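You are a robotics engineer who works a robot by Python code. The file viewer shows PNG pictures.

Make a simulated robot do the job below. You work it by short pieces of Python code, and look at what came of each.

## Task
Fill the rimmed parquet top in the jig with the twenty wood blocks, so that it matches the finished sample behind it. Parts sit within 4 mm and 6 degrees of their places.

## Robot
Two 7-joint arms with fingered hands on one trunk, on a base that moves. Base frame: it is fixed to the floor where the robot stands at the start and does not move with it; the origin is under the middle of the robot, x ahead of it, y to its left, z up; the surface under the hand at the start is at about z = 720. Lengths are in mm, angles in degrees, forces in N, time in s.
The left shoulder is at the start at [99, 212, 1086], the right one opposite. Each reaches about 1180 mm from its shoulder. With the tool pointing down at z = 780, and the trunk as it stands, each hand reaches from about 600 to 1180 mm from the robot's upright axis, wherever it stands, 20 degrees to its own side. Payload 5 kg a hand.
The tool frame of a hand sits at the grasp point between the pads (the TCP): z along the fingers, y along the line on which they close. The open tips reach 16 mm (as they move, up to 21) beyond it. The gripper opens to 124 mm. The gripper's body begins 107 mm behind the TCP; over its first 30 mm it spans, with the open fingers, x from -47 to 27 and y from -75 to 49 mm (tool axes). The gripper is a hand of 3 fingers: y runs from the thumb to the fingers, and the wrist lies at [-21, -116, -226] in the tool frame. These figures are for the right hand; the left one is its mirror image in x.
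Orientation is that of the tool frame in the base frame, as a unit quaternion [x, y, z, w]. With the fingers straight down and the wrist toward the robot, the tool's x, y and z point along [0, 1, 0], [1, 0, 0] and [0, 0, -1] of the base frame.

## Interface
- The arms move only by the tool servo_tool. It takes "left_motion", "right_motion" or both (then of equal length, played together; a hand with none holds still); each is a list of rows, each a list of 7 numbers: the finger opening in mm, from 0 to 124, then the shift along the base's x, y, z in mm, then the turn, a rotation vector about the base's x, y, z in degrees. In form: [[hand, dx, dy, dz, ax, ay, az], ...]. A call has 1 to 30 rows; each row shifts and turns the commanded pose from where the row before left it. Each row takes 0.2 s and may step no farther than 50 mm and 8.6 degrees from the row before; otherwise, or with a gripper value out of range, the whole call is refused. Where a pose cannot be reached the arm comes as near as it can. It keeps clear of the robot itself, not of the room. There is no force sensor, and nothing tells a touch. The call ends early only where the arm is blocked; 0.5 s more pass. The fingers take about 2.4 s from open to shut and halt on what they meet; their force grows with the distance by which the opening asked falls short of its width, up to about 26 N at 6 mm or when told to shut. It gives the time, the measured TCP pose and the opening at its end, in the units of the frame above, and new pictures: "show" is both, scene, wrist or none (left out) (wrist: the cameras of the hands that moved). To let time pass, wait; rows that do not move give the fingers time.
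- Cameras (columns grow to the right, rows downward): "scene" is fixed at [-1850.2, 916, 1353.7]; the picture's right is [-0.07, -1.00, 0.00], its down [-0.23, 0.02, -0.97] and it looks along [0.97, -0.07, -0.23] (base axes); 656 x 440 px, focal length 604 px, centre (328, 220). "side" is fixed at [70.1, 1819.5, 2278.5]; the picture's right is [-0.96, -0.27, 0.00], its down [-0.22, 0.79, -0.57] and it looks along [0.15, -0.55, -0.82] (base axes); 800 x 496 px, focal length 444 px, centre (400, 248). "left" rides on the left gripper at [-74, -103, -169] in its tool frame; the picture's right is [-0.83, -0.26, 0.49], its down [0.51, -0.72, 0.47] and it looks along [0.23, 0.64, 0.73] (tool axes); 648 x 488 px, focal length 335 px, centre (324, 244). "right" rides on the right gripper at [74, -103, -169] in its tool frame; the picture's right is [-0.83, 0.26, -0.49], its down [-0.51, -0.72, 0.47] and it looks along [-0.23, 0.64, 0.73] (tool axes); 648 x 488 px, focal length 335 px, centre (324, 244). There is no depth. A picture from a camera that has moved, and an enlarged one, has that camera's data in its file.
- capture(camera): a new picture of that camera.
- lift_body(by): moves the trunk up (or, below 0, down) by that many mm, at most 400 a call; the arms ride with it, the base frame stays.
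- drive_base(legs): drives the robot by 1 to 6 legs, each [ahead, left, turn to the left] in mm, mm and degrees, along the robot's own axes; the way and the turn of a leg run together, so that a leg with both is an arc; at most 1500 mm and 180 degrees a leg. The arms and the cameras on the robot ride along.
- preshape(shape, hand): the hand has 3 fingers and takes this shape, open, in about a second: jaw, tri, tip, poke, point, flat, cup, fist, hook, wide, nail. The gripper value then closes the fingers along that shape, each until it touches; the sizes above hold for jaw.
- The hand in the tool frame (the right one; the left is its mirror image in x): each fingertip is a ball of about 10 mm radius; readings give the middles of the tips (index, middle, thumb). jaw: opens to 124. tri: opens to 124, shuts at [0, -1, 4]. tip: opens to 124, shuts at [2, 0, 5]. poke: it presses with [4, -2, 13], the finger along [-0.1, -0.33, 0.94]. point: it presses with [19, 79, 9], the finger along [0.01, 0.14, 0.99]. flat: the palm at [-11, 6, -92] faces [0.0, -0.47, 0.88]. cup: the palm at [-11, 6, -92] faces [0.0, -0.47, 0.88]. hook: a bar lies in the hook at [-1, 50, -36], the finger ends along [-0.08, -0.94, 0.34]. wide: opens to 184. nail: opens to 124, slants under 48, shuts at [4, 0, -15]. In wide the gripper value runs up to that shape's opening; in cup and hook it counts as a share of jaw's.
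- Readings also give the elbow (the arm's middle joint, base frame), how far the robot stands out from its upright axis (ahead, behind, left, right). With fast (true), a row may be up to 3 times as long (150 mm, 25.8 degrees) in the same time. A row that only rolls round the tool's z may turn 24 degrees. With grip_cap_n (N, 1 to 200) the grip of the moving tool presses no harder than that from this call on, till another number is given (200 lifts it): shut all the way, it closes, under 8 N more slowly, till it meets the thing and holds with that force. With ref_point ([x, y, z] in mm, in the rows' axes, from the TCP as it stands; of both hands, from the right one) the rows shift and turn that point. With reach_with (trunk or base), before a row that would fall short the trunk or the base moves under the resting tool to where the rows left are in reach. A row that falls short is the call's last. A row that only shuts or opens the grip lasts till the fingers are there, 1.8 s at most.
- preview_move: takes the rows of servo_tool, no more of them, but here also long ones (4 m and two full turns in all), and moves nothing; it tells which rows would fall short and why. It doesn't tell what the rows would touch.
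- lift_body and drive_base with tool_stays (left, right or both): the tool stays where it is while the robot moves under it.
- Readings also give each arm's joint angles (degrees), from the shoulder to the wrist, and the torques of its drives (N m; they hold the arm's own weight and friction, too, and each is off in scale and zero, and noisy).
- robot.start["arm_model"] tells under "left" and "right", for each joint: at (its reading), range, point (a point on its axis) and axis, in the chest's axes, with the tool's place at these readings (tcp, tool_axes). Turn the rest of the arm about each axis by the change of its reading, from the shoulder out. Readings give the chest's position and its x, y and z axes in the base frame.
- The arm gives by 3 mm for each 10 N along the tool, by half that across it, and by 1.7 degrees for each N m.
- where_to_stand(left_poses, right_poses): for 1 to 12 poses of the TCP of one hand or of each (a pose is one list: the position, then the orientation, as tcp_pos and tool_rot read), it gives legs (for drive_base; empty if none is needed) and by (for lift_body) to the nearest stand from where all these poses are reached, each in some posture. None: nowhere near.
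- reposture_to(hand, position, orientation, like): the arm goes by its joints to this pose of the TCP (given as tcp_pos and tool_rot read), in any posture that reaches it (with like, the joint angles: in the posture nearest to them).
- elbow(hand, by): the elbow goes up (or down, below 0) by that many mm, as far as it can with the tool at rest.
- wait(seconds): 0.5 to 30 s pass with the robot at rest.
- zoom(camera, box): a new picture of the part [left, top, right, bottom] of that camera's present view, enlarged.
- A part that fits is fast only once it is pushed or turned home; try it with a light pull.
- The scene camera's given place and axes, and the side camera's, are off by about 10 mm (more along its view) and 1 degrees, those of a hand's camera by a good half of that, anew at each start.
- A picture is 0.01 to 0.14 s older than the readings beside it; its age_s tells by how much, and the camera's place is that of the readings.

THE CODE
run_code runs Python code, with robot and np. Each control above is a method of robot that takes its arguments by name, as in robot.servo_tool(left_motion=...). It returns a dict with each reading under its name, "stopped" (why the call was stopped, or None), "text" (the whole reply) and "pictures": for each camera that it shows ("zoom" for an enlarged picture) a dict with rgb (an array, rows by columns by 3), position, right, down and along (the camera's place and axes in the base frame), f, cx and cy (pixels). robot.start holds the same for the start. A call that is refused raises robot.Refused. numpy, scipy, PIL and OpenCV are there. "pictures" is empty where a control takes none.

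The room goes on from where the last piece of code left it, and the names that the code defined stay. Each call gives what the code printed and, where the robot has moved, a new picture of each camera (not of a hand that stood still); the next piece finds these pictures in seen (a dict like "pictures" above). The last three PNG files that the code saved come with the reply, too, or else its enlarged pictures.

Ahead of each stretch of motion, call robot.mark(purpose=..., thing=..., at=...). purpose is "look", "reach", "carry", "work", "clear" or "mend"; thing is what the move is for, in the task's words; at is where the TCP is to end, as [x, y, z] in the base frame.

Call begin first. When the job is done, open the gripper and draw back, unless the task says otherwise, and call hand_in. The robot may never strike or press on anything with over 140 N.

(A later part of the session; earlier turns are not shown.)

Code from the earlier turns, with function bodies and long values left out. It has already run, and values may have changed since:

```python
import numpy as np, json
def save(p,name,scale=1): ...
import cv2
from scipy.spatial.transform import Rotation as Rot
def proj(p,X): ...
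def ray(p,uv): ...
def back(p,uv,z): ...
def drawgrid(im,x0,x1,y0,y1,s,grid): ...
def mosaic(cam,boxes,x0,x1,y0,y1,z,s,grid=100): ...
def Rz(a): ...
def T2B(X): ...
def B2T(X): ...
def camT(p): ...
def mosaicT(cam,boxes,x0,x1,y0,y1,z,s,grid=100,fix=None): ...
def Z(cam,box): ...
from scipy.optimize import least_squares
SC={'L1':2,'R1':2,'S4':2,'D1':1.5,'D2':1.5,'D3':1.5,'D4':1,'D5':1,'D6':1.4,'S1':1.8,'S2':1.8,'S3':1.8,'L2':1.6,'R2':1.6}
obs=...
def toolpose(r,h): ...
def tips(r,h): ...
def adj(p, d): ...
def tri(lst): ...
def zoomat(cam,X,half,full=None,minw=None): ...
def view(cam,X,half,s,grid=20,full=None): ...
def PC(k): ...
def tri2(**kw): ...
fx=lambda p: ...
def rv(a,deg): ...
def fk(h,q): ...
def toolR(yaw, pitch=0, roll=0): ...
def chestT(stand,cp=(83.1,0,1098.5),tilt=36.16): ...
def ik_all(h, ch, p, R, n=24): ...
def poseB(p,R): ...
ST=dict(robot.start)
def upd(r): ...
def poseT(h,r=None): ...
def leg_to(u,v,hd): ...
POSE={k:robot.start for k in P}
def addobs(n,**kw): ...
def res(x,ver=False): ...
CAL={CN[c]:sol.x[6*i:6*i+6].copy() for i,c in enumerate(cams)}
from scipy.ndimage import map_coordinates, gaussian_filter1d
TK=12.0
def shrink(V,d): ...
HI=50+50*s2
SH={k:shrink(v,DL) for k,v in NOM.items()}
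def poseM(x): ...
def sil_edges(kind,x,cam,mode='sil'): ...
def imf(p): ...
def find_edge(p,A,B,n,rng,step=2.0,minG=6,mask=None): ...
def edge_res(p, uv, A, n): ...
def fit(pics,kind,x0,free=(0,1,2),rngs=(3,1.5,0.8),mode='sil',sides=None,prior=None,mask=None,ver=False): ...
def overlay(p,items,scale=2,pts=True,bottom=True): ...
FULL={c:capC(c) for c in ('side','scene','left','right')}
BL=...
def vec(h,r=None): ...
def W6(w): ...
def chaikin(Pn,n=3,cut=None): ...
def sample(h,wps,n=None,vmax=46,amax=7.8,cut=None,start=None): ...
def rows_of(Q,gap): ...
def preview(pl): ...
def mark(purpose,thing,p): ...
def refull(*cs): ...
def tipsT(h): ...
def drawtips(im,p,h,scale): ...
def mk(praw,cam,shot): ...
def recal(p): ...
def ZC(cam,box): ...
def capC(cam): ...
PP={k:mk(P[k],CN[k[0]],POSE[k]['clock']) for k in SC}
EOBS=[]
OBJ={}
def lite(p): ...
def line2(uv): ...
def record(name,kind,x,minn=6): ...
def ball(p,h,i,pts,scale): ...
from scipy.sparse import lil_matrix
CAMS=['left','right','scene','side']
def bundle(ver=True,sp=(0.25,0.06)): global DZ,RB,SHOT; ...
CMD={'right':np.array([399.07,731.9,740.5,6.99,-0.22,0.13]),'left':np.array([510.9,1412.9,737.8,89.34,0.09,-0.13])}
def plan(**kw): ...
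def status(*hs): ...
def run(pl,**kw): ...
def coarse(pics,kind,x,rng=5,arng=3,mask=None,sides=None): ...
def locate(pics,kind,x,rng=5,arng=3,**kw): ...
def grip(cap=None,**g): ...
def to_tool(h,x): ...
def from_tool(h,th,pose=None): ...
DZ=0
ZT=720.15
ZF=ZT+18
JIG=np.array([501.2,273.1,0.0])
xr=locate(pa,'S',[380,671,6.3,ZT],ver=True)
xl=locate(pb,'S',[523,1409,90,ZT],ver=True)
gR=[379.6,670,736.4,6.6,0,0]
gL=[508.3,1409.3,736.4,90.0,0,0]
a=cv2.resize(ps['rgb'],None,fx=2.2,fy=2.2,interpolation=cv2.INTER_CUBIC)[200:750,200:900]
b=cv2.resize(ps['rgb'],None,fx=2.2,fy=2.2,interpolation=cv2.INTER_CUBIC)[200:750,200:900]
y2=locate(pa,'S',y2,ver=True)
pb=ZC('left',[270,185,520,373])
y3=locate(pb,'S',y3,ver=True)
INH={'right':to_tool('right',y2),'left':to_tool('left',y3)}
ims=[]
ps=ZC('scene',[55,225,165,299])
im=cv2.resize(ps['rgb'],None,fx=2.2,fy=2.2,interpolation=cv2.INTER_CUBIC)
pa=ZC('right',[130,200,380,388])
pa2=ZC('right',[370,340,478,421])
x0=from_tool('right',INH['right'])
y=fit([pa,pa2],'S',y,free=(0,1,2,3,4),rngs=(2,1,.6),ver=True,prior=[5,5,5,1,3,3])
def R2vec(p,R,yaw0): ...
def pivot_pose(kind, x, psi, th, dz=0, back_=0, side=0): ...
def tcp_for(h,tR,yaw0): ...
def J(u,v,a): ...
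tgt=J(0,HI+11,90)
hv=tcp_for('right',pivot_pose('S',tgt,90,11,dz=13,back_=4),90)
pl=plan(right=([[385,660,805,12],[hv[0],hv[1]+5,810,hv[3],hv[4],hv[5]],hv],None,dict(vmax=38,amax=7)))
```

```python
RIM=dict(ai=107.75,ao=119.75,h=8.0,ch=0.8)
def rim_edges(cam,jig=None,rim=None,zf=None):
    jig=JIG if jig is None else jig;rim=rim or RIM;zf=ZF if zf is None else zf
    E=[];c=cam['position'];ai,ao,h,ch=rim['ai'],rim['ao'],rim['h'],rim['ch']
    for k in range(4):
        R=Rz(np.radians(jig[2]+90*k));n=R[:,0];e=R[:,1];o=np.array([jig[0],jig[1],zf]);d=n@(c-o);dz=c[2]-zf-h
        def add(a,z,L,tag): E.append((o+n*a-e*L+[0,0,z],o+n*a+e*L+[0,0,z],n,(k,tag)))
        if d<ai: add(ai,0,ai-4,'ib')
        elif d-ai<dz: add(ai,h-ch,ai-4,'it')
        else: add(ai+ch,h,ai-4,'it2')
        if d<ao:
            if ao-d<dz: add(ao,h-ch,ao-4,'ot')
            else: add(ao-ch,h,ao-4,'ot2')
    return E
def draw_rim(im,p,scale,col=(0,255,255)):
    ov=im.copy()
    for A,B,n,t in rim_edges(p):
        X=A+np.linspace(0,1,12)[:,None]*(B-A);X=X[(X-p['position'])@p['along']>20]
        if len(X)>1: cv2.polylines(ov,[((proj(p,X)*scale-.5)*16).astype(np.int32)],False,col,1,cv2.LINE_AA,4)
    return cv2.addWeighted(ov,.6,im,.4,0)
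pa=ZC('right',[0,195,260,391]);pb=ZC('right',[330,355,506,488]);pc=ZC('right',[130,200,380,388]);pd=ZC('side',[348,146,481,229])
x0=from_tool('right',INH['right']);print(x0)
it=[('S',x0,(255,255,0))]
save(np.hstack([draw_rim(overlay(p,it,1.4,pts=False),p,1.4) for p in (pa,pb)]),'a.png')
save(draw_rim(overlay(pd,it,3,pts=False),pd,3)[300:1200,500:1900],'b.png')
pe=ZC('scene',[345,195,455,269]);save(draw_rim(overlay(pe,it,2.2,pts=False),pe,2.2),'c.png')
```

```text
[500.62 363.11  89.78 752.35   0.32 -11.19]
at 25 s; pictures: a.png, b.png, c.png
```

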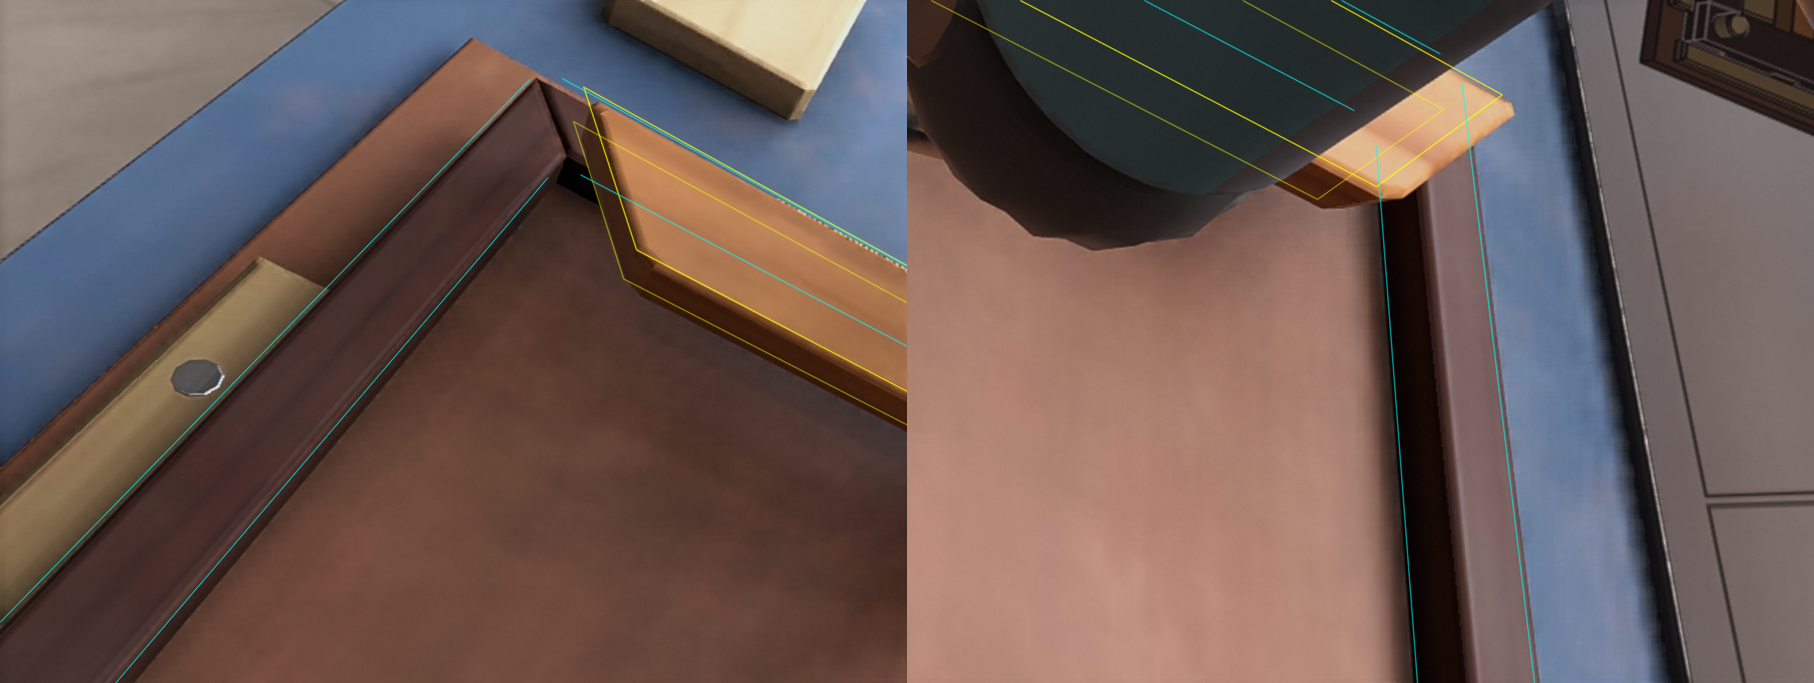

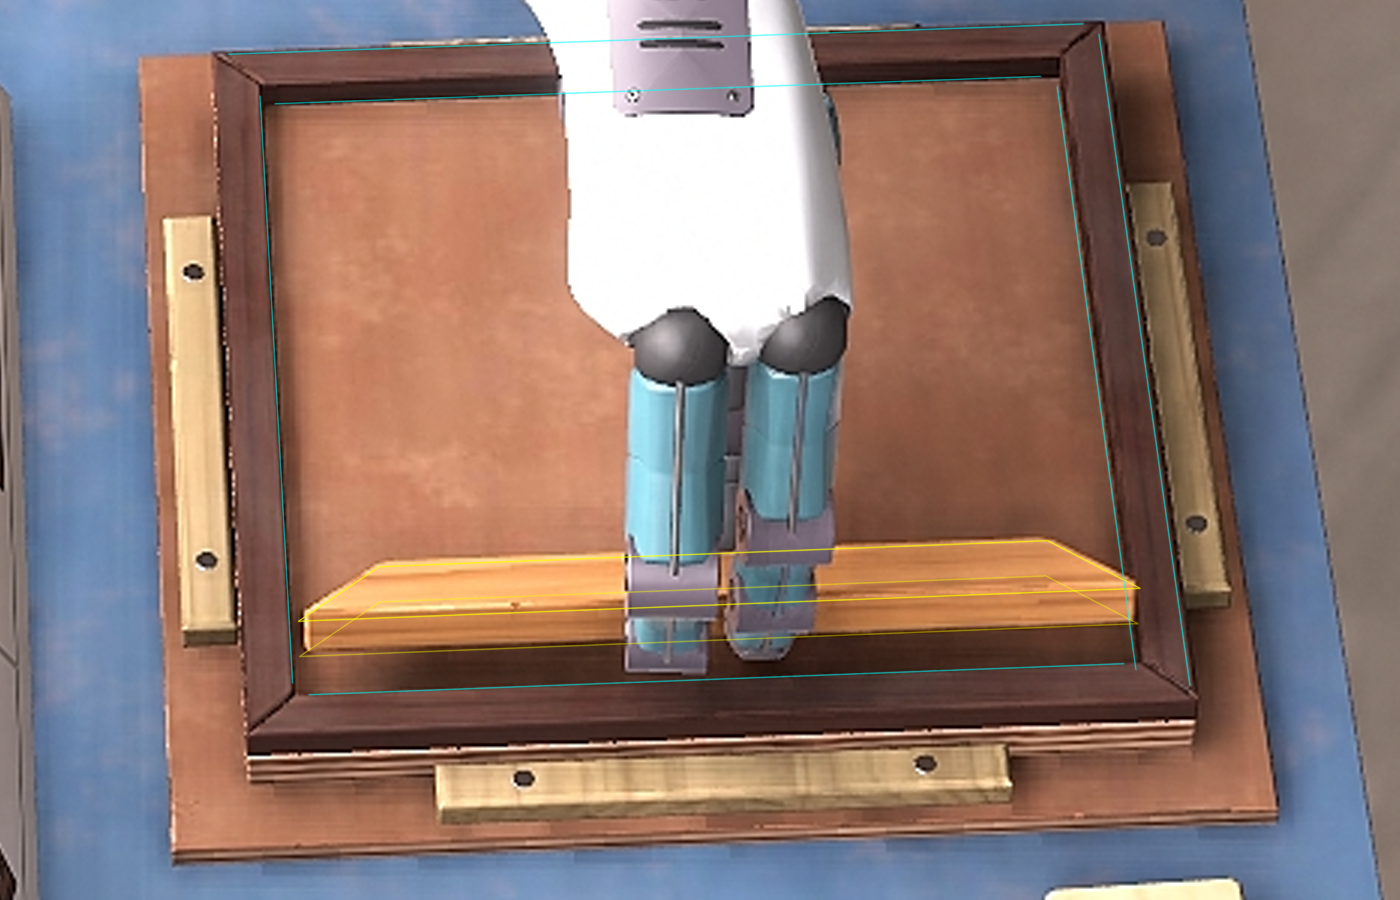

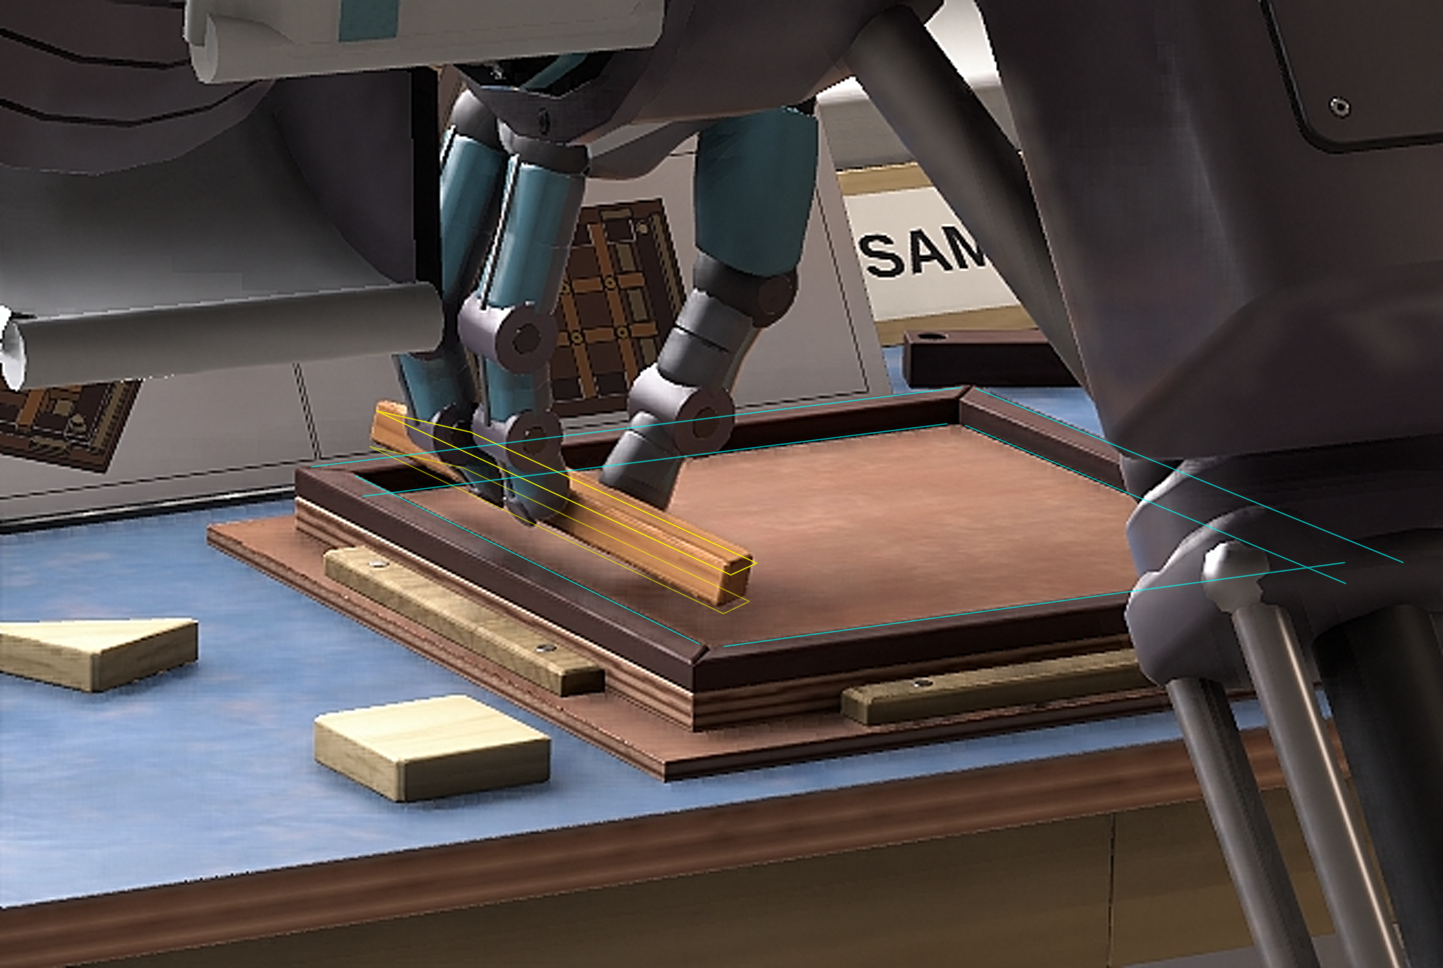

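```python
def camA(q):
    A=np.stack([q['right'],q['down'],q['along']],1);U,_,Vt=np.linalg.svd(A);return U@Vt
TC={}
for h,ks in(('left',('L1','L3')),('right',('R1','R3'))):
    L=[]
    for k in ks:
        p_,R_=poseT(h,POSE[k]);L.append((R_.T@(PP[k]['raw']['position']-p_),R_.T@camA(PP[k]['raw'])))
    print(h,[l[0] for l in L]);TC[h]=(np.mean([l[0] for l in L],0),Rot.from_matrix([l[1] for l in L]).mean().as_matrix())
def tool_of(p):
    h=p['cam'];R=camA(p['raw'])@TC[h][1].T;return p['raw']['position']-R@TC[h][0],R
print(tool_of(pa)[0],vec('right'))
PALM=np.array([(660,183),(540,167),(450,135),(412,139),(388,167),(342,203),(328,240),(345,262),(338,300),(336,335),(322,362),(328,395),(355,417),(392,417),(484,350),(495,345),(505,372),(556,444),(606,480),(660,500)],np.float32)
def handmask(p,X):
    if p['cam'] not in('left','right'): return False
    q=dict(p);q.update(f=335.4,cx=324,cy=244);uv=proj(q,X);h=p['cam']
    m=uv if h=='right' else np.array([648-uv[0],uv[1]])
    if cv2.pointPolygonTest(PALM,(float(m[0]),float(m[1])),False)>=0: return True
    if 'tips' in p:
        for i,tp in enumerate(p['tips']):
            c=proj(q,tp);c=c if h=='right' else np.array([648-c[0],c[1]])
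            e=np.array([(352,225),(375,250),(345,378)][i],float);d=e-c;s=np.clip((m-c)@d/(d@d),0,1)
            if np.linalg.norm(m-c-s*d)<(17+8*s if i<2 else 23+8*s): return True
    return False
def ZC(cam,box):
    p=mk(Z(cam,box),cam,ST['clock'])
    if cam in TC:
        t,R=tool_of(p);p['tips']=t+np.array(ST[cam+'_fingertips'])@R.T
    return p
def edge_line(p,A,B,n,rng,mask=handmask,tol=None,step=2.0,minG=4,minn=5):
    L=np.linalg.norm(B-A);k=max(3,int(L/step));e=(B-A)/L;s=np.linspace(0,1,k);C=A+s[:,None]*(B-A)
    I=imf(p);H,W=I.shape[:2];dep=(C-p['position'])@p['along'];c=proj(p,C)
    ok=(dep>30)&(c[:,0]>8)&(c[:,0]<W-8)&(c[:,1]>8)&(c[:,1]<H-8)
    if mask: ok[ok]=[not mask(p,X) for X in C[ok]]
    if ok.sum()<minn: return None
    C=C[ok];s=s[ok];ts=np.arange(-rng-0.8,rng+0.81,0.1)
    X=C[:,None,None]+ts[None,:,None,None]*n+np.array([-.7,0,.7])[None,None,:,None]*e;uv=proj(p,X)-.5
    pr=np.stack([map_coordinates(I[...,c],[uv[...,1],uv[...,0]],order=1,mode='nearest').mean(2) for c in range(3)],-1)
    G=np.linalg.norm(gaussian_filter1d(pr,1.2,axis=1,order=1),axis=-1)*10;Gs=np.sqrt(G)
    sc=(s-s.mean())*L;best=(-1,);tol=np.radians(1.0) if tol is None else tol;half=max(np.abs(sc).max(),1)
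    t0=np.arange(-rng,rng+.01,.1)
    for a in np.arange(-tol*half,tol*half+.01,.1)/half:
        T=t0[:,None]+a*sc[None];S=Gs[np.arange(len(C))[None],np.clip(np.round((T-ts[0])/.1).astype(int),0,len(ts)-1)].sum(1)*(1-0.15*(t0/rng)**2)
        j=S.argmax()
        if S[j]>best[0]: best=(S[j],t0[j],a)
    T=best[1]+best[2]*sc;w=0.45 if p['cam'] in TC else 0.7;pts=[];tt=[];ss=[];gg=[]
    for j in range(len(C)):
        g=G[j];pk=np.where((g[1:-1]>=g[:-2])&(g[1:-1]>g[2:]))[0]+1;pk=pk[np.abs(ts[pk]-T[j])<=w]
        if len(pk)==0: continue
        i=pk[np.argmax(g[pk])]
        if g[i]<minG: continue
        tt.append(ts[i]+0.05*(g[i-1]-g[i+1])/(g[i-1]-2*g[i]+g[i+1]-1e-9));ss.append(s[j]);gg.append(g[i])
    if len(tt)<max(minn,0.3*len(C)): return None
    tt=np.array(tt);ss=np.array(ss);wt=np.ones(len(tt))
    for _ in range(4):
        cf=np.polyfit(ss,tt,1,w=wt);rs=tt-np.polyval(cf,ss);wt=1/np.sqrt(1+(rs/(0.1 if p['cam'] in TC else .25))**2)
    s2_=np.percentile(ss,[12,88]);X2=A+s2_[:,None]*(B-A)+np.polyval(cf,s2_)[:,None]*n
    return dict(uv=proj(p,X2),n=len(tt),frac=len(tt)/len(C),off=np.polyval(cf,s2_),g=float(np.median(gg)),all=proj(p,A+ss[:,None]*(B-A)+tt[:,None]*n))
def rim_obs(p,rng=1.6,skip=(),ver=True):
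    out=[]
    for A,B,n,t in rim_edges(p):
        if t in skip or t[0] in skip: continue
        o=edge_line(p,A,B,n,rng,tol=np.radians(.5),minn=8)
        if o:
            out.append((p,t,o))
            if ver: print('  ',p['cam'],t,o['n'],round(o['frac'],2),o['off'].round(2),round(o['g']))
    return out
pa=ZC('right',[0,195,260,391]);pb=ZC('right',[330,355,506,488])
Pb=mk(Z('scene',[325,225,435,299]),'scene',0)
RO=[]
for p,sk in((pa,(1,)),(pb,(1,)),(pd,()),(pe,()),(recal(PP['L2']),()),(recal(PP['R4']),()),(recal(PP['S4']),())): RO+=rim_obs(p,skip=sk)
```

```text
left [array([ -74.8, -102.4, -167. ]), array([ -74.2 , -104.65, -165.65])]
right [array([  74.44, -103.74, -168.35]), array([  74.54, -104.2 , -168.13])]
[501.72 364.7  770.82] [500.87 364.94 770.4   89.24  11.13   0.55]
   right (2, 'ib') 46 1.0 [-1.55 -1.56] 81
   right (2, 'ot') 53 1.0 [-0.56 -0.54] 128
   right (0, 'ib') 29 1.0 [-0.63 -0.63] 99
   right (0, 'ot2') 34 1.0 [0.92 0.91] 138
   side (0, 'it') 103 1.0 [0.52 0.51] 57
   side (1, 'it') 93 0.9 [0.13 0.45] 20
   side (2, 'ib') 96 0.93 [0.64 0.7 ] 51
   side (2, 'ot') 115 1.0 [0.5  0.64] 36
   side (3, 'ib') 75 0.73 [-0.74 -0.76] 72
   side (3, 'ot2') 88 0.77 [0.95 0.95] 54
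   scene (0, 'ib') 59 0.57 [-2.2  -0.91] 43
   scene (0, 'ot2') 50 0.43 [ 1.68 -0.02] 7
   scene (1, 'it2') 99 0.96 [-0.73 -1.15] 20
   scene (2, 'it2') 63 0.61 [-1.59 -1.  ] 18
   scene (3, 'ib') 62 0.6 [-0.79 -1.43] 62
   scene (3, 'ot2') 41 0.36 [0.54 1.74] 30
   left (0, 'ib') 103 1.0 [-0.27 -0.11] 73
   left (0, 'ot') 115 1.0 [0.83 1.06] 152
   left (1, 'ib') 50 1.0 [-0.28 -0.25] 123
   left (1, 'ot') 51 1.0 [0.83 0.82] 146
   left (3, 'ib') 61 1.0 [0.14 0.26] 132
   left (3, 'ot') 63 1.0 [1.33 1.51] 148
   right (0, 'ib') 102 0.99 [0.35 0.24] 50
   right (0, 'ot') 95 1.0 [1.48 1.35] 186
   right (1, 'it') 39 1.0 [0.21 0.27] 89
   right (3, 'ib') 16 1.0 [-0.81 -0.87] 93
   right (3, 'ot2') 20 1.0 [1.   0.96] 81
   scene (0, 'ib') 25 0.68 [-1.43 -2.04] 40
   scene (0, 'ot2') 35 0.88 [1.09 1.  ] 9
   scene (2, 'it2') 83 0.83 [-1.31 -1.41] 25
   scene (3, 'ib') 89 0.86 [-0.9  -1.23] 66
   scene (3, 'ot2') 96 0.83 [1.86 1.27] 35
at 25 s; pictures: 173_zoom.png, 174_zoom.png, 175_zoom.png
```

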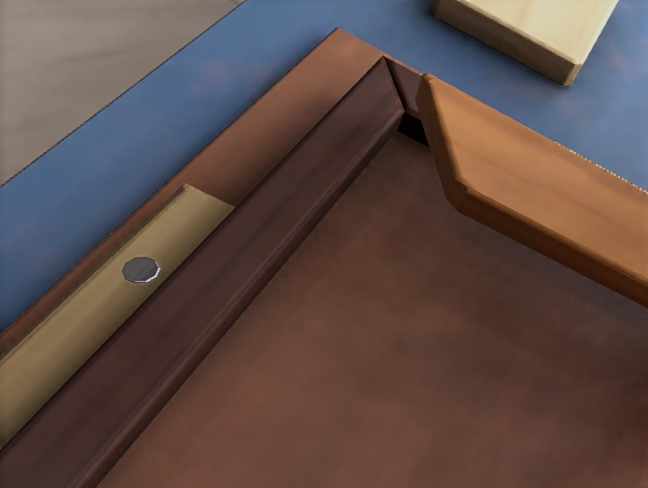

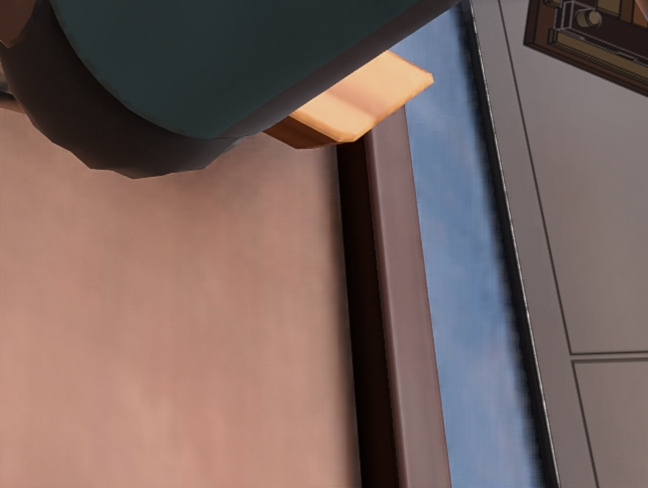

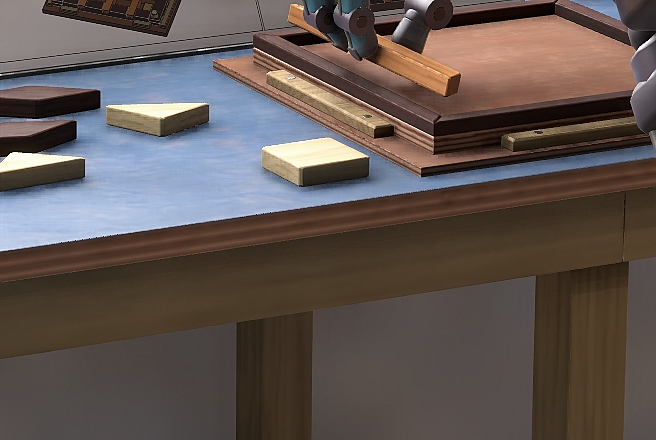

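```python
for h,sx in(('left',-1),('right',1)): TC[h]=(np.array([74.*sx,-103,-169]),TC[h][1])
ROBS=[(lite(p),t,o['uv']) for p,t,o in RO if o['frac']>0.55 and o['g']>15]
def rim_line(t,jig,rim,zf):
    k,tag=t;R=Rz(np.radians(jig[2]+90*k));n=R[:,0];ai,ao,h,ch=rim['ai'],rim['ao'],rim['h'],rim['ch']
    a,z={'ib':(ai,0),'it':(ai,h-ch),'it2':(ai+ch,h),'ot':(ao,h-ch),'ot2':(ao-ch,h)}[tag]
    return np.array([jig[0],jig[1],zf+z])+n*a,n
def bundle(ver=True,sp=(0.8,0.08)):
    global DZ,SHOT,JIG,ZF,ZT
    names=list(obs);onames=list(OBJ)
    shots=sorted({p['shot'] for p in list(PP.values())+[e[0] for e in EOBS+ROBS] if p['shot']})
    X0=np.array([tri([(recal(PP[k]),np.array(v)/SC[k]) for k,v in obs[n].items()]) for n in names])
    i_s=33;i_x=i_s+6*len(shots);i_o=i_x+3*len(names)
    x0=np.r_[np.concatenate([CAL[c] for c in CAMS]),ZT,ZF,JIG,RIM['ai'],RIM['ao'],RIM['h'],RIM['ch'],np.zeros(6*len(shots)),X0.ravel(),np.concatenate([OBJ[n][1][:3] for n in onames])]
    onfloor={n:OBJ[n][1][3]>730 for n in onames}
    def cidx(p,sh=True):
        i=CAMS.index(p['cam'])*6;l=list(range(i,i+6))
        if p['shot'] and sh: j=i_s+6*shots.index(p['shot']);l+=list(range(j,j+6))
        return l
    def f(x,dep=None,lab=None):
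        r=[];cache={}
        def cam(p,sh=True):
            k=(id(p['raw']),sh)
            if k not in cache:
                l=cidx(p,sh);d=x[l[:6]].copy()
                if len(l)>6: d+=x[l[6:]]
                cache[k]=adj(p['raw'],d)
            return cache[k]
        def add(v,idx,name):
            v=np.atleast_1d(v);r.append(v)
            if dep is not None: dep.extend([idx]*len(v));lab.extend([name]*len(v))
        for j,n in enumerate(names):
            ix=list(range(i_x+3*j,i_x+3*j+3));Xi=x[ix]
            for k,v in obs[n].items(): add((proj(cam(PP[k]),Xi)*SC[k]-v)/1.3,ix+cidx(PP[k]),n+k)
            if n.startswith('t_'): add((Xi[2]-x[24])/0.5,ix+[24],n)
        for p,n,a,nn,uv in EOBS:
            j=onames.index(n);ix=list(range(i_o+3*j,i_o+3*j+3));iz=25 if onfloor[n] else 24;t,R=poseM(np.r_[x[ix],x[iz]])
            add(edge_res(cam(p),uv,t+R@a,R@nn)/(0.15 if p['shot'] else 0.3),ix+[iz]+cidx(p),n+p['cam'])
        rim=dict(zip(('ai','ao','h','ch'),x[29:33]))
        for p,t,uv in ROBS:
            A,n=rim_line(t,x[26:29],rim,x[25])
            add(edge_res(cam(p),uv,A,n)/{'side':.2,'scene':.6}.get(p['cam'],.1),list(range(25,33))+cidx(p),str(t)+p['cam'])
        for i,c in enumerate(CAMS):
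            s=np.array([4]*3+[.4]*3 if i<2 else [10]*3+[.8]*3)
            add(x[6*i:6*i+6]/s,list(range(6*i,6*i+6)),'prior')
        for i in range(len(shots)): add(x[i_s+6*i:i_s+6*i+6]/np.repeat(sp,3),list(range(i_s+6*i,i_s+6*i+6)),'shot')
        add((x[24]-720)/1,[24],'prior');add((x[25]-x[24]-18)/0.4,[24,25],'prior');add((x[32]-.8)/.3,[32],'prior')
        return np.concatenate(r)
    dep=[];lab=[];r0=f(x0,dep,lab);S=lil_matrix((len(r0),len(x0)),dtype=int)
    for i,d in enumerate(dep): S[i,d]=1
    from scipy.optimize._numdiff import approx_derivative,group_columns
    g=group_columns(S);x=x0.copy();pri=np.array([l in('prior','shot') for l in lab])
    for it in range(8):
        r=f(x);Jm=approx_derivative(f,x,method='2-point',abs_step=1e-4,sparsity=(S,g)).toarray()
        w=1/np.sqrt(1+(r/2)**2);w[pri]=1
        A=Jm*w[:,None];H=A.T@A+1e-4*np.eye(len(x));x=x-np.linalg.solve(H,A.T@(r*w))
    sd=np.sqrt(np.diag(np.linalg.inv(H)));r=f(x)
    for i,c in enumerate(CAMS):
        CAL[c]=x[6*i:6*i+6].copy()
        if ver: print(c,CAL[c],sd[6*i:6*i+6])
    ZT,ZF=x[24:26];JIG=x[26:29].copy();RIM.update(zip(('ai','ao','h','ch'),x[29:33]));SHOT={s:x[i_s+6*i:i_s+6*i+6] for i,s in enumerate(shots)}
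    if ver:
        print('ZT ZF JIG ai ao h ch',x[24:33],sd[24:33],'rms',np.sqrt(np.mean(r**2)).round(2));print([(l,round(float(a),1)) for l,a in zip(lab,r) if abs(a)>3])
        for s,v in list(SHOT.items())[-12:]: print(s,v)
    bundle.PT=dict(zip(names,x[i_x:i_o].reshape(-1,3)));bundle.OB=dict(zip(onames,x[i_o:].reshape(-1,3)))
    for p in list(PP.values())+list(FULL.values()): recal(p)
# blocks seen from this shot
refull('right')
for n in('Q2','T2','D3'):
    p=zoomat('right',[*BL[n][1][:2],730],45);x=locate(p,BL[n][0],[*BL[n][1][:3],ZT],mask=handmask,ver=True);record(n,BL[n][0],x)
bundle()
```

```text
Q [399.51 462.63   1.83 720.15   0.     0.  ] [(0, 0, 20, -0.39), (1, 20, 20, 0.0), (2, 19, 20, -0.05), (3, 18, 20, -0.01)]
T [461.87 627.81 184.87 720.15   0.     0.  ] [(0, 30, 30, -0.0), (1, 20, 20, -0.0), (2, 20, 20, -0.01)]
R [490.58 762.75 -81.02 720.15   0.     0.  ] [(0, 20, 20, -0.02), (1, 20, 20, 0.0), (2, 20, 20, -0.02), (3, 20, 20, 0.01)]
left [ 1.01  1.73  1.46 -0.34  0.28 -0.46] [0.95 0.85 0.92 0.07 0.09 0.07]
right [ 3.18 -0.95  1.18  0.21  0.25 -0.17] [0.8  0.75 0.83 0.06 0.07 0.06]
scene [-3.29  2.23 -3.37 -0.28  0.34  0.6 ] [2.7  1.77 2.21 0.04 0.07 0.04]
side [ 8.48  0.27 -4.61  0.03  0.02 -0.25] [1.88 1.66 1.54 0.04 0.06 0.05]
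ZT ZF JIG ai ao h ch [719.81 737.22 502.18 273.17   0.02 107.85 120.75   8.84   0.84] [0.93 0.96 0.64 0.6  0.05 0.1  0.11 0.21 0.25] rms 0.67
[("(0, 'it')side", 4.8), ("(0, 'it')side", 4.4), ("(2, 'ot')side", -5.0), ("(2, 'ot')side", -4.7)]
('left', 0.0) [-0.64  0.19  0.14 -0.03 -0.03 -0.01]
('left', 5.1) [ 0.26 -0.33  0.31  0.03  0.02  0.01]
('left', 8.6) [ 0.42  0.2  -0.39 -0.02  0.02 -0.01]
('right', 0.0) [-0.38 -0.23  0.03  0.04 -0.06 -0.02]
('right', 5.1) [-0.1   1.05  0.53 -0.06 -0.01  0.03]
('right', 8.6) [ 0.42  0.17 -0.57  0.04  0.02  0.04]
('right', 25.2) [ 0.18 -1.03  0.06 -0.02  0.05 -0.06]
at 25 s; pictures: 177_zoom.png, 178_zoom.png, 179_zoom.png
```

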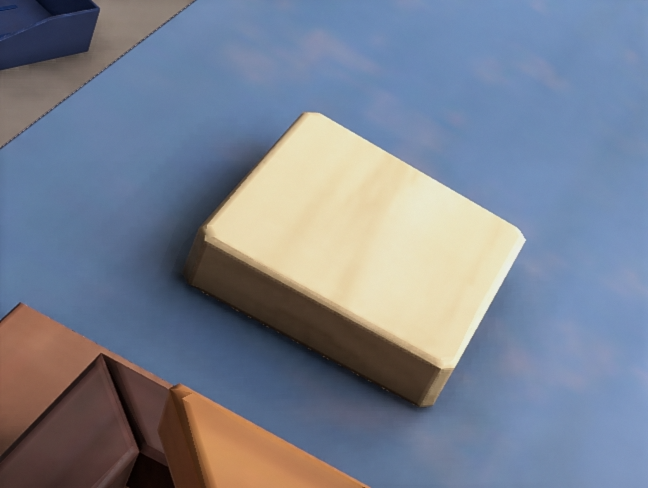

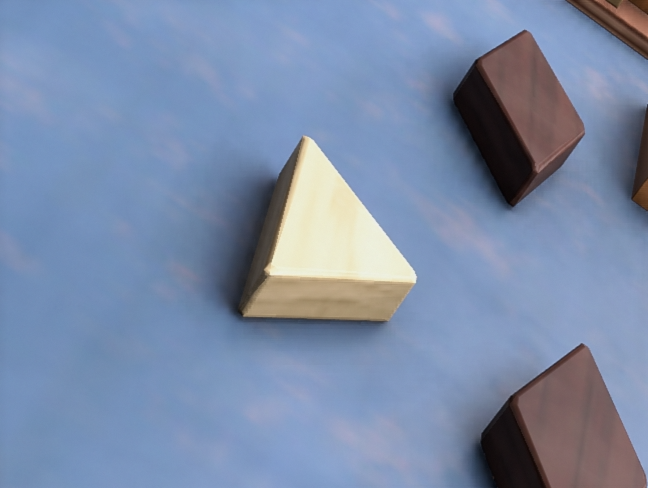

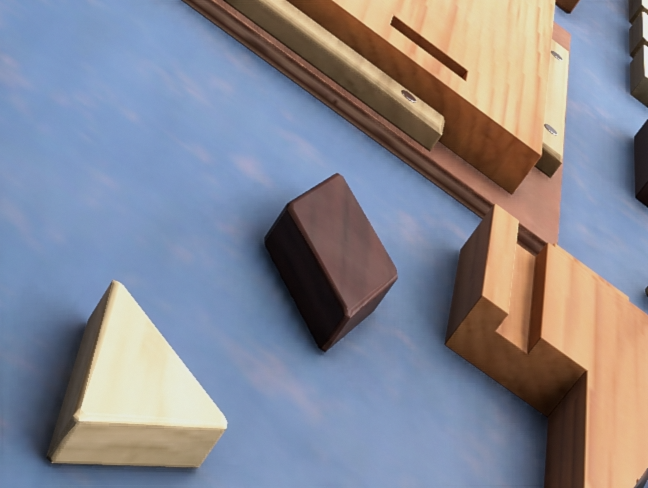

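```python
for n,v in bundle.OB.items():
    if n not in('S1','S4'): BL[n]=(BL[n][0],np.r_[v,ZT,0,0])
PLACED={}
def perp(p,uv,A,e):
    r=ray(p,uv);m=np.cross(r,e);m/=np.linalg.norm(m,axis=-1,keepdims=True);return m@(A-p['position'])
def shifted(p,d):
    q=adj(p['raw'],CAL[p['cam']]+d);o=dict(p);imf(p);o['lin']=p['lin'];o.update({k:q[k] for k in('position','right','down','along')})
    if 'tips' in p: o['tips']=p['tips']+camA(p['raw'])@d[:3]
    return o
def hidden_by(p,X,items):
    # is X hidden by one of the prisms (kind,x)?
    for kind,x in items:
        t,R=poseM(x);V=SH[kind];W=np.vstack([np.c_[V,np.zeros(len(V))],np.c_[V,np.full(len(V),TK)]])@R.T+t
        if (X-p['position'])@(X-p['position'])<((W-p['position'])**2).sum(1).min()-400: continue
        c=R.T@(p['position']-t);y=R.T@(X-t);lo,hi=0.0,0.999
        planes=[(np.array([0,0,1.]),TK+.3),(np.array([0,0,-1.]),0.3)]
        for i in range(len(V)):
            e=V[(i+1)%len(V)]-V[i];n=np.array([e[1],-e[0],0])/np.linalg.norm(e);planes.append((n,n[:2]@V[i]+.3))
        for n,d in planes:
            a=n@c-d;b=n@(y-c)
            if abs(b)<1e-9:
                if a>0: lo=2
            elif b<0: lo=max(lo,-a/b)
            else: hi=min(hi,-a/b)
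        if lo<hi: return True
    return False
def rimhides(p,X):
    c=p['position'];zt=ZF+RIM['h']
    if X[2]>=zt-1.0: return False
    Y=X+(c-X)*(zt-X[2])/(c[2]-X[2]);return np.abs(Y[:2]-JIG[:2]).max()>RIM['ai']+0.3
def piece_edges(kind,x,p,both=False):
    E=sil_edges(kind,x,p)
    if both: E=E+[e for e,e0 in zip(sil_edges(kind,x,p,'top'),E) if e0[0][2]==0]
    return E
SIG={'left':.1,'right':.1,'side':.22,'scene':.25}
def solve(h,hp,fp=(),kind=None,x0=None,pri=None,rngs=(1.8,0.7),ver=True,refs=True,extra=(),skip=(),co=3):
    # hp: pictures of hand h (one shot), fp: fixed pictures; held piece kind at about x0
    d=np.zeros(6);x=None if x0 is None else np.array(x0,float);xi=None if x is None else x.copy()
    pri=np.array([3,3,3,1,1.5,1.5] if pri is None else pri,float)
    for it,rg in enumerate(rngs):
        O=[];held=[] if x is None else [(kind,x)]
        for p0 in hp:
            p=shifted(p0,d);oth=held+list(PLACED.values())
            for A,B,n,t in (rim_edges(p) if refs else []):
                if t in skip: continue
                o=edge_line(p,A,B,n,rg+.4*(it==0),mask=lambda p,X:handmask(p,X) or hidden_by(p,X+n*1.2,oth) or hidden_by(p,X-n*1.2,oth),tol=np.radians(.4),minn=6)
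                if o and o['g']>12 and o['frac']>.6: O.append(('ref',p0,o,A,(B-A)/np.linalg.norm(B-A),t))
            for nm,(k,xp) in (list(PLACED.items()) if refs else [])+list(extra):
                t_,R_=poseM(xp);oth=held+[v for m,v in PLACED.items() if m!=nm]
                for a,b,n,i in sil_edges(k,xp,p):
                    if (nm,i) in skip or nm in skip: continue
                    A,B,nn=t_+R_@a,t_+R_@b,R_@n
                    o=edge_line(p,A,B,nn,rg+.4*(it==0),mask=lambda p,X:handmask(p,X) or hidden_by(p,X+nn*1.5,oth) or (xp[3]>730 and rimhides(p,X+nn*1.5)),tol=np.radians(1),minn=6)
                    if o and o['g']>20 and o['frac']>.7: O.append(('ref2',p0,o,A,(B-A)/np.linalg.norm(B-A),(nm,i)))
        def fref(dd):
            return [perp(adj(o[1]['raw'],CAL[o[1]['cam']]+dd),o[2]['uv'],o[3],o[4])/(.1 if o[0]=='ref' else .2) for o in O if o[0][:3]=='ref']+[dd/np.array([.8]*3+[.08]*3)]
        if it==0:
            dn=least_squares(lambda dd:np.concatenate(fref(dd)),d,loss='soft_l1',f_scale=1.5).x
            if x is not None and hp:
                w=camA(hp[0]['raw'])@dn[:3];x[[0,1,3]]+=w;xi[[0,1,3]]+=w
                if co: x=coarse([shifted(p,dn) for p in hp],kind,x,co,co*.8,handmask)
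            d=dn
        if x is None:
            d=least_squares(lambda dd:np.concatenate(fref(dd)),d,loss='soft_l1',f_scale=1.5).x;continue
        t_,R_=poseM(x);oth=list(PLACED.values())
        for p0 in list(hp)+list(fp):
            ish=p0['cam']==h;p=shifted(p0,d) if ish else p0
            for a,b,n,i in sil_edges(kind,x,p):
                if (p0['cam'],i) in skip: continue
                A,B,nn=t_+R_@a,t_+R_@b,R_@n;rr=(0.8 if it==0 else .6) if ish else rg*(1.6 if p0['cam']=='scene' else 1)
                o=edge_line(p,A,B,nn,rr,mask=lambda p,X:handmask(p,X) or hidden_by(p,X+nn*1.0,oth) or rimhides(p,X),tol=np.radians(1.5),minn=4,step=1.5)
                if o and o['g']>(8 if ish else 6) and o['frac']>(.6 if ish else .45): O.append(('pc',p0,o,a,(b-a)/np.linalg.norm(b-a),(p0['cam'],i)))
        def f(y,raw=False):
            dd,xx=y[:6],y[6:];t_,R_=poseM(xx);r=fref(dd)
            for o in O:
                if o[0]=='pc':
                    p=adj(o[1]['raw'],CAL[o[1]['cam']]+(dd if o[1]['cam']==h else 0));r.append(perp(p,o[2]['uv'],t_+R_@o[3],R_@o[4])/SIG[o[1]['cam']])
            w=np.zeros(6)
            if hp: w[[0,1,3]]=camA(hp[0]['raw'])@(dd-d)[:3]
            r.append((xx-xi-w)/pri);return r if raw else np.concatenate(r)
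        s=least_squares(f,np.r_[d,x],loss='soft_l1',f_scale=1.5);d,x=s.x[:6],s.x[6:]
    solve.O=O;solve.d=d
    if ver:
        if x is not None:
            sd=np.sqrt(np.diag(np.linalg.inv(s.jac.T@s.jac)));print('piece',x.round(2),'sd',sd[6:].round(2));t_,R_=poseM(x)
        out=[]
        for o in O:
            p=adj(o[1]['raw'],CAL[o[1]['cam']]+(d if o[1]['cam']==h else 0))
            rr=perp(p,o[2]['uv'],*((t_+R_@o[3],R_@o[4]) if o[0]=='pc' else (o[3],o[4])));out.append(f"{o[5]}n{o[2]['n']}:{rr[0]:.2f}/{rr[1]:.2f}")
        print('  '.join(out).replace("'",""));print('shot',d.round(2))
    if hp:
        p=adj(hp[0]['raw'],d);Rt=camA(p)@TC[h][1].T;solve.tool=(p['position']-Rt@TC[h][0],Rt);tv=R2vec(*solve.tool,CMD[h][3])
        if ver: print('true tcp',tv.round(2),'- cmd',(tv-CMD[h]).round(2))
        if x is not None: t_,R_=poseM(x);INH[h]=(Rt.T@(t_-solve.tool[0]),Rt.T@R_)
    return x
def show(ps,items,scale=1.4,crop=None):
    ims=[]
    for p0 in ps:
        p=shifted(p0,solve.d) if p0['cam'] in TC else p0;sc=scale if p0['cam'] in TC else 2.0
        im=draw_rim(overlay(p,items,sc,pts=False,bottom=True),p,sc)
        for o in solve.O:
            if o[1] is p0:
                for a in o[2]['all'][::2]: cv2.circle(im,tuple(((a*sc-.5)*16).astype(int)),22,(0,255,0),-1,cv2.LINE_AA,4)
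        H,W=int(488*scale),int(648*scale)
        if p0['cam'] not in TC:
            c=(proj(p,np.array([*items[0][1][:2],items[0][1][3]+6]))*sc).astype(int);im=cv2.copyMakeBorder(im,H,H,W,W,0)[c[1]+H-H//2:c[1]+2*H-H//2,c[0]+W-W//2:c[0]+2*W-W//2]
        ims.append(im[:H,:W])
    return np.hstack(ims)
def pred(h,p):
    t,R=tool_of(p);return from_tool(h,INH[h],R2vec(t,R,CMD[h][3]))
for p in(pa,pb,pd,pe): recal(p)
pc=ZC('right',[130,200,380,388])
x=solve('right',[pa,pb,pc],[pd,pe],'S',pred('right',pa),pri=[3,3,3,2,1.5,2])
save(show([pc,pb],[('S',x,(255,255,0))]),'a.png');save(show([pd,pe],[('S',x,(255,255,0))]),'b.png')
```

```text
piece [501.63 363.6   89.76 754.13   0.07 -11.46] sd [0.13 0.2  0.09 0.18 0.09 0.68]
(2, ib)n45:0.01/0.01  (2, ot)n53:-0.01/-0.03  (0, ib)n29:0.03/0.01  (0, ot2)n34:0.01/-0.00  (2, ib)n13:0.05/0.01  (2, ot)n11:0.01/0.00  (right, 0)n36:-0.30/-0.00  (right, 1)n14:-0.06/0.03  (right, 2)n31:-0.09/-0.04  (right, 0)n61:-0.07/-0.05  (right, 1)n14:-0.06/0.05  (right, 2)n48:-0.09/-0.01  (side, 0)n119:0.32/-0.08  (side, 1)n14:-0.19/0.06  (side, 2)n81:-0.00/0.05  (side, 3)n14:0.00/-0.30  (scene, 0)n98:-0.55/-0.32  (scene, 1)n14:0.12/0.07  (scene, 2)n68:-0.05/0.36
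shot [ 0.42 -0.91 -0.03  0.01  0.03  0.  ]
true tcp [501.17 364.54 770.74  89.31  10.99   0.54] - cmd [-0.24 -0.28 -0.26 -0.19  0.05  0.32]
at 25 s; pictures: a.png, b.png
```

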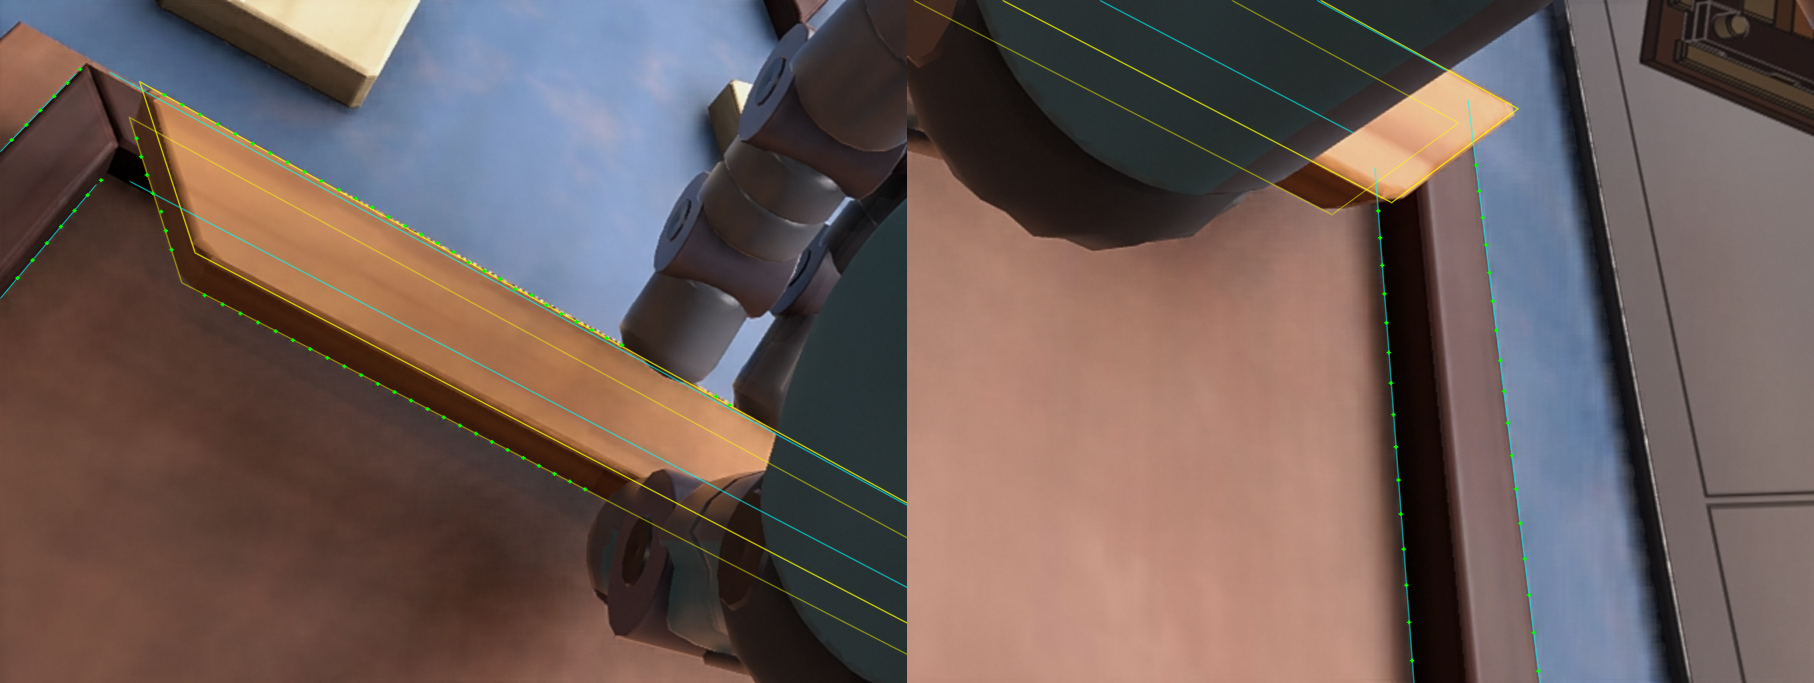

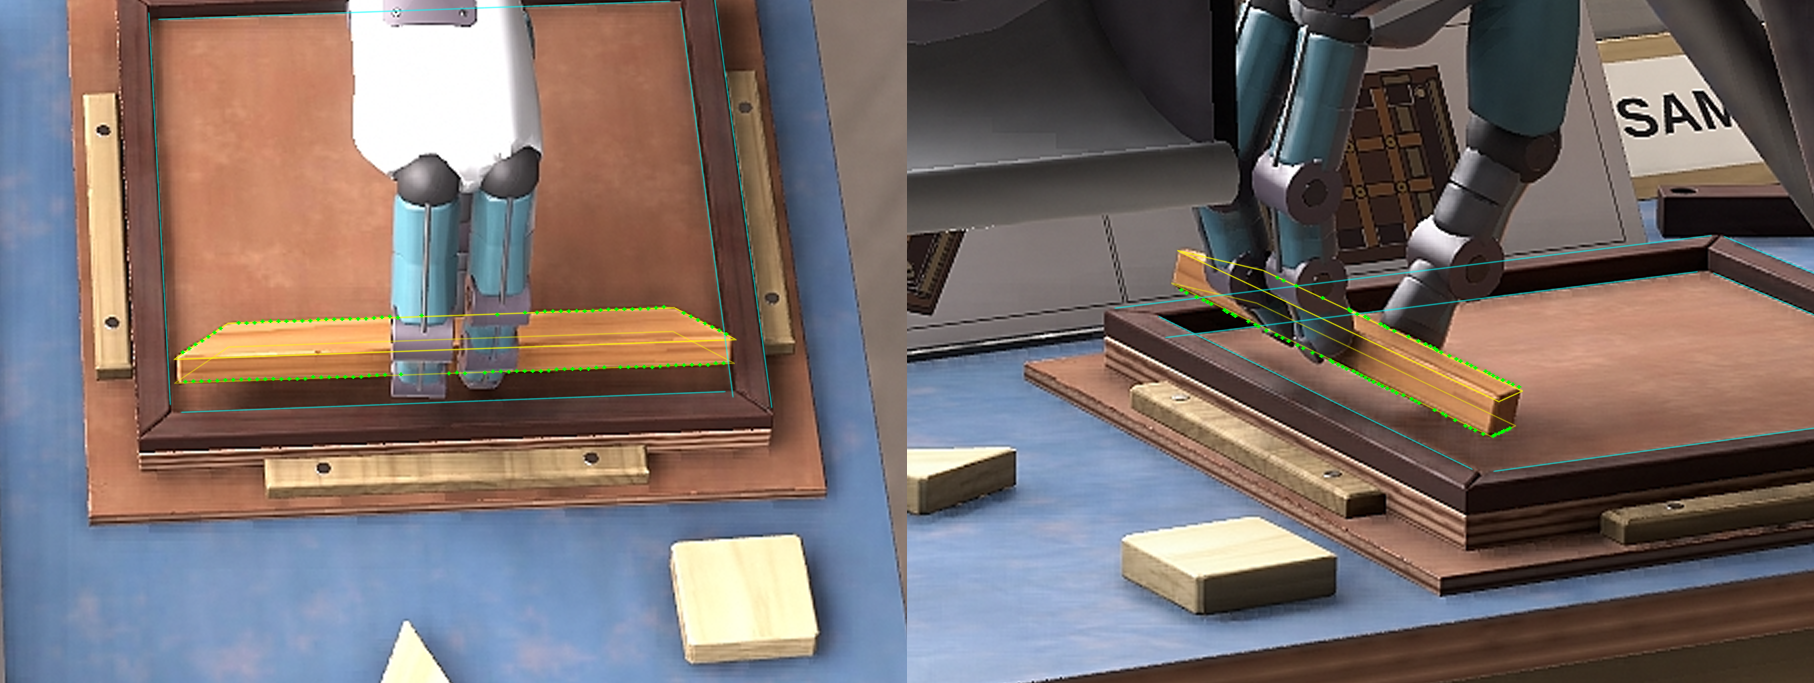

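```python
def goal(h,kind,tgt,psi,th,dz,back_=0,side=0):
    tv=R2vec(*solve.tool,CMD[h][3]);g=tcp_for(h,pivot_pose(kind,tgt,psi,th,dz,back_,side),CMD[h][3]);return g-(tv-CMD[h])
tgt=J(0,RIM['ai']-10.62-0.25,90)
g=goal('right','S',tgt,90,14,2.5);m=goal('right','S',tgt,90,14,6.5,1.6);print(tgt,g,m)
mark('carry','border strip',g)
r=run(plan(right=([m,g],None,dict(vmax=6))))
def shots(h,boxes=None):
    B={'right':[[0,195,260,391],[330,355,506,488],[130,200,380,388]],'left':[[388,195,648,391],[142,355,318,488],[268,200,518,388]]}[h]
    return [ZC(h,b) for b in (boxes or B)]
def fixed(): return [ZC('side',[348,146,481,229]),ZC('scene',[345,195,455,269])]
hp=shots('right');fp=fixed()
x=solve('right',hp,fp,'S',pred('right',hp[0]),pri=[3,3,3,1,1,1],co=1.5)
t_,R_=pivot_pose('S',tgt,90,14,2.5);print('want top',t_+R_@[0,0,TK]-[0,0,TK])
save(show([hp[2],hp[1]],[('S',x,(255,255,0))]),'a.png');save(show(fp,[('S',x,(255,255,0))]),'b.png')
```

```text
[502.14 370.15  90.02] [501.91 367.94 758.85  89.76  13.48   0.17] [501.91 366.34 762.85  89.76  13.48   0.17]
right [501.33 366.27 759.9   89.81  13.5   -0.01] err [-0.59 -1.67  1.05  0.05  0.02 -0.17] gap 17.6 
    q [108.1, 59.2, -82.5, 101.7, 125.3, -56.9, -67.9] elbow [ 156.  -45. 1003.] tips [[7.6, 16.0, 4.3], [-15.7, 17.1, 3.7], [-0.1, -21.1, 3.0]]
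piece [501.51 365.97  90.39 742.86  -0.39 -14.52] sd [0.12 0.12 0.08 0.09 0.06 0.51]
(1, ot2)n33:0.02/0.03  (2, ib)n46:0.01/0.00  (2, ot)n51:-0.01/-0.04  (0, ib)n29:-0.01/0.01  (0, ot2)n35:-0.05/-0.01  (1, ot2)n50:-0.00/0.02  (2, ib)n13:0.02/0.01  (2, ot)n11:0.01/-0.01  (right, 0)n35:-0.09/-0.05  (right, 1)n14:0.07/-0.02  (right, 2)n30:-0.12/-0.09  (right, 3)n14:0.00/0.09  (right, 0)n59:-0.07/-0.08  (right, 1)n14:0.05/-0.02  (right, 2)n48:-0.10/-0.08  (side, 0)n119:-0.01/-0.11  (side, 1)n14:-0.05/0.07  (side, 2)n87:-0.08/0.03  (side, 3)n14:-0.08/-0.16  (scene, 0)n88:0.07/0.20  (scene, 1)n11:-0.17/-0.11  (scene, 2)n71:0.16/-0.16  (scene, 3)n11:0.09/0.04
shot [-0.67 -0.63  0.49  0.03  0.02  0.12]
true tcp [500.96 367.14 759.14  89.82  13.35   0.14] - cmd [-0.95 -0.8   0.29  0.07 -0.12 -0.02]
want top [502.14 366.93 741.94]
at 26 s; pictures: scene, right, side, a.png, b.png
```

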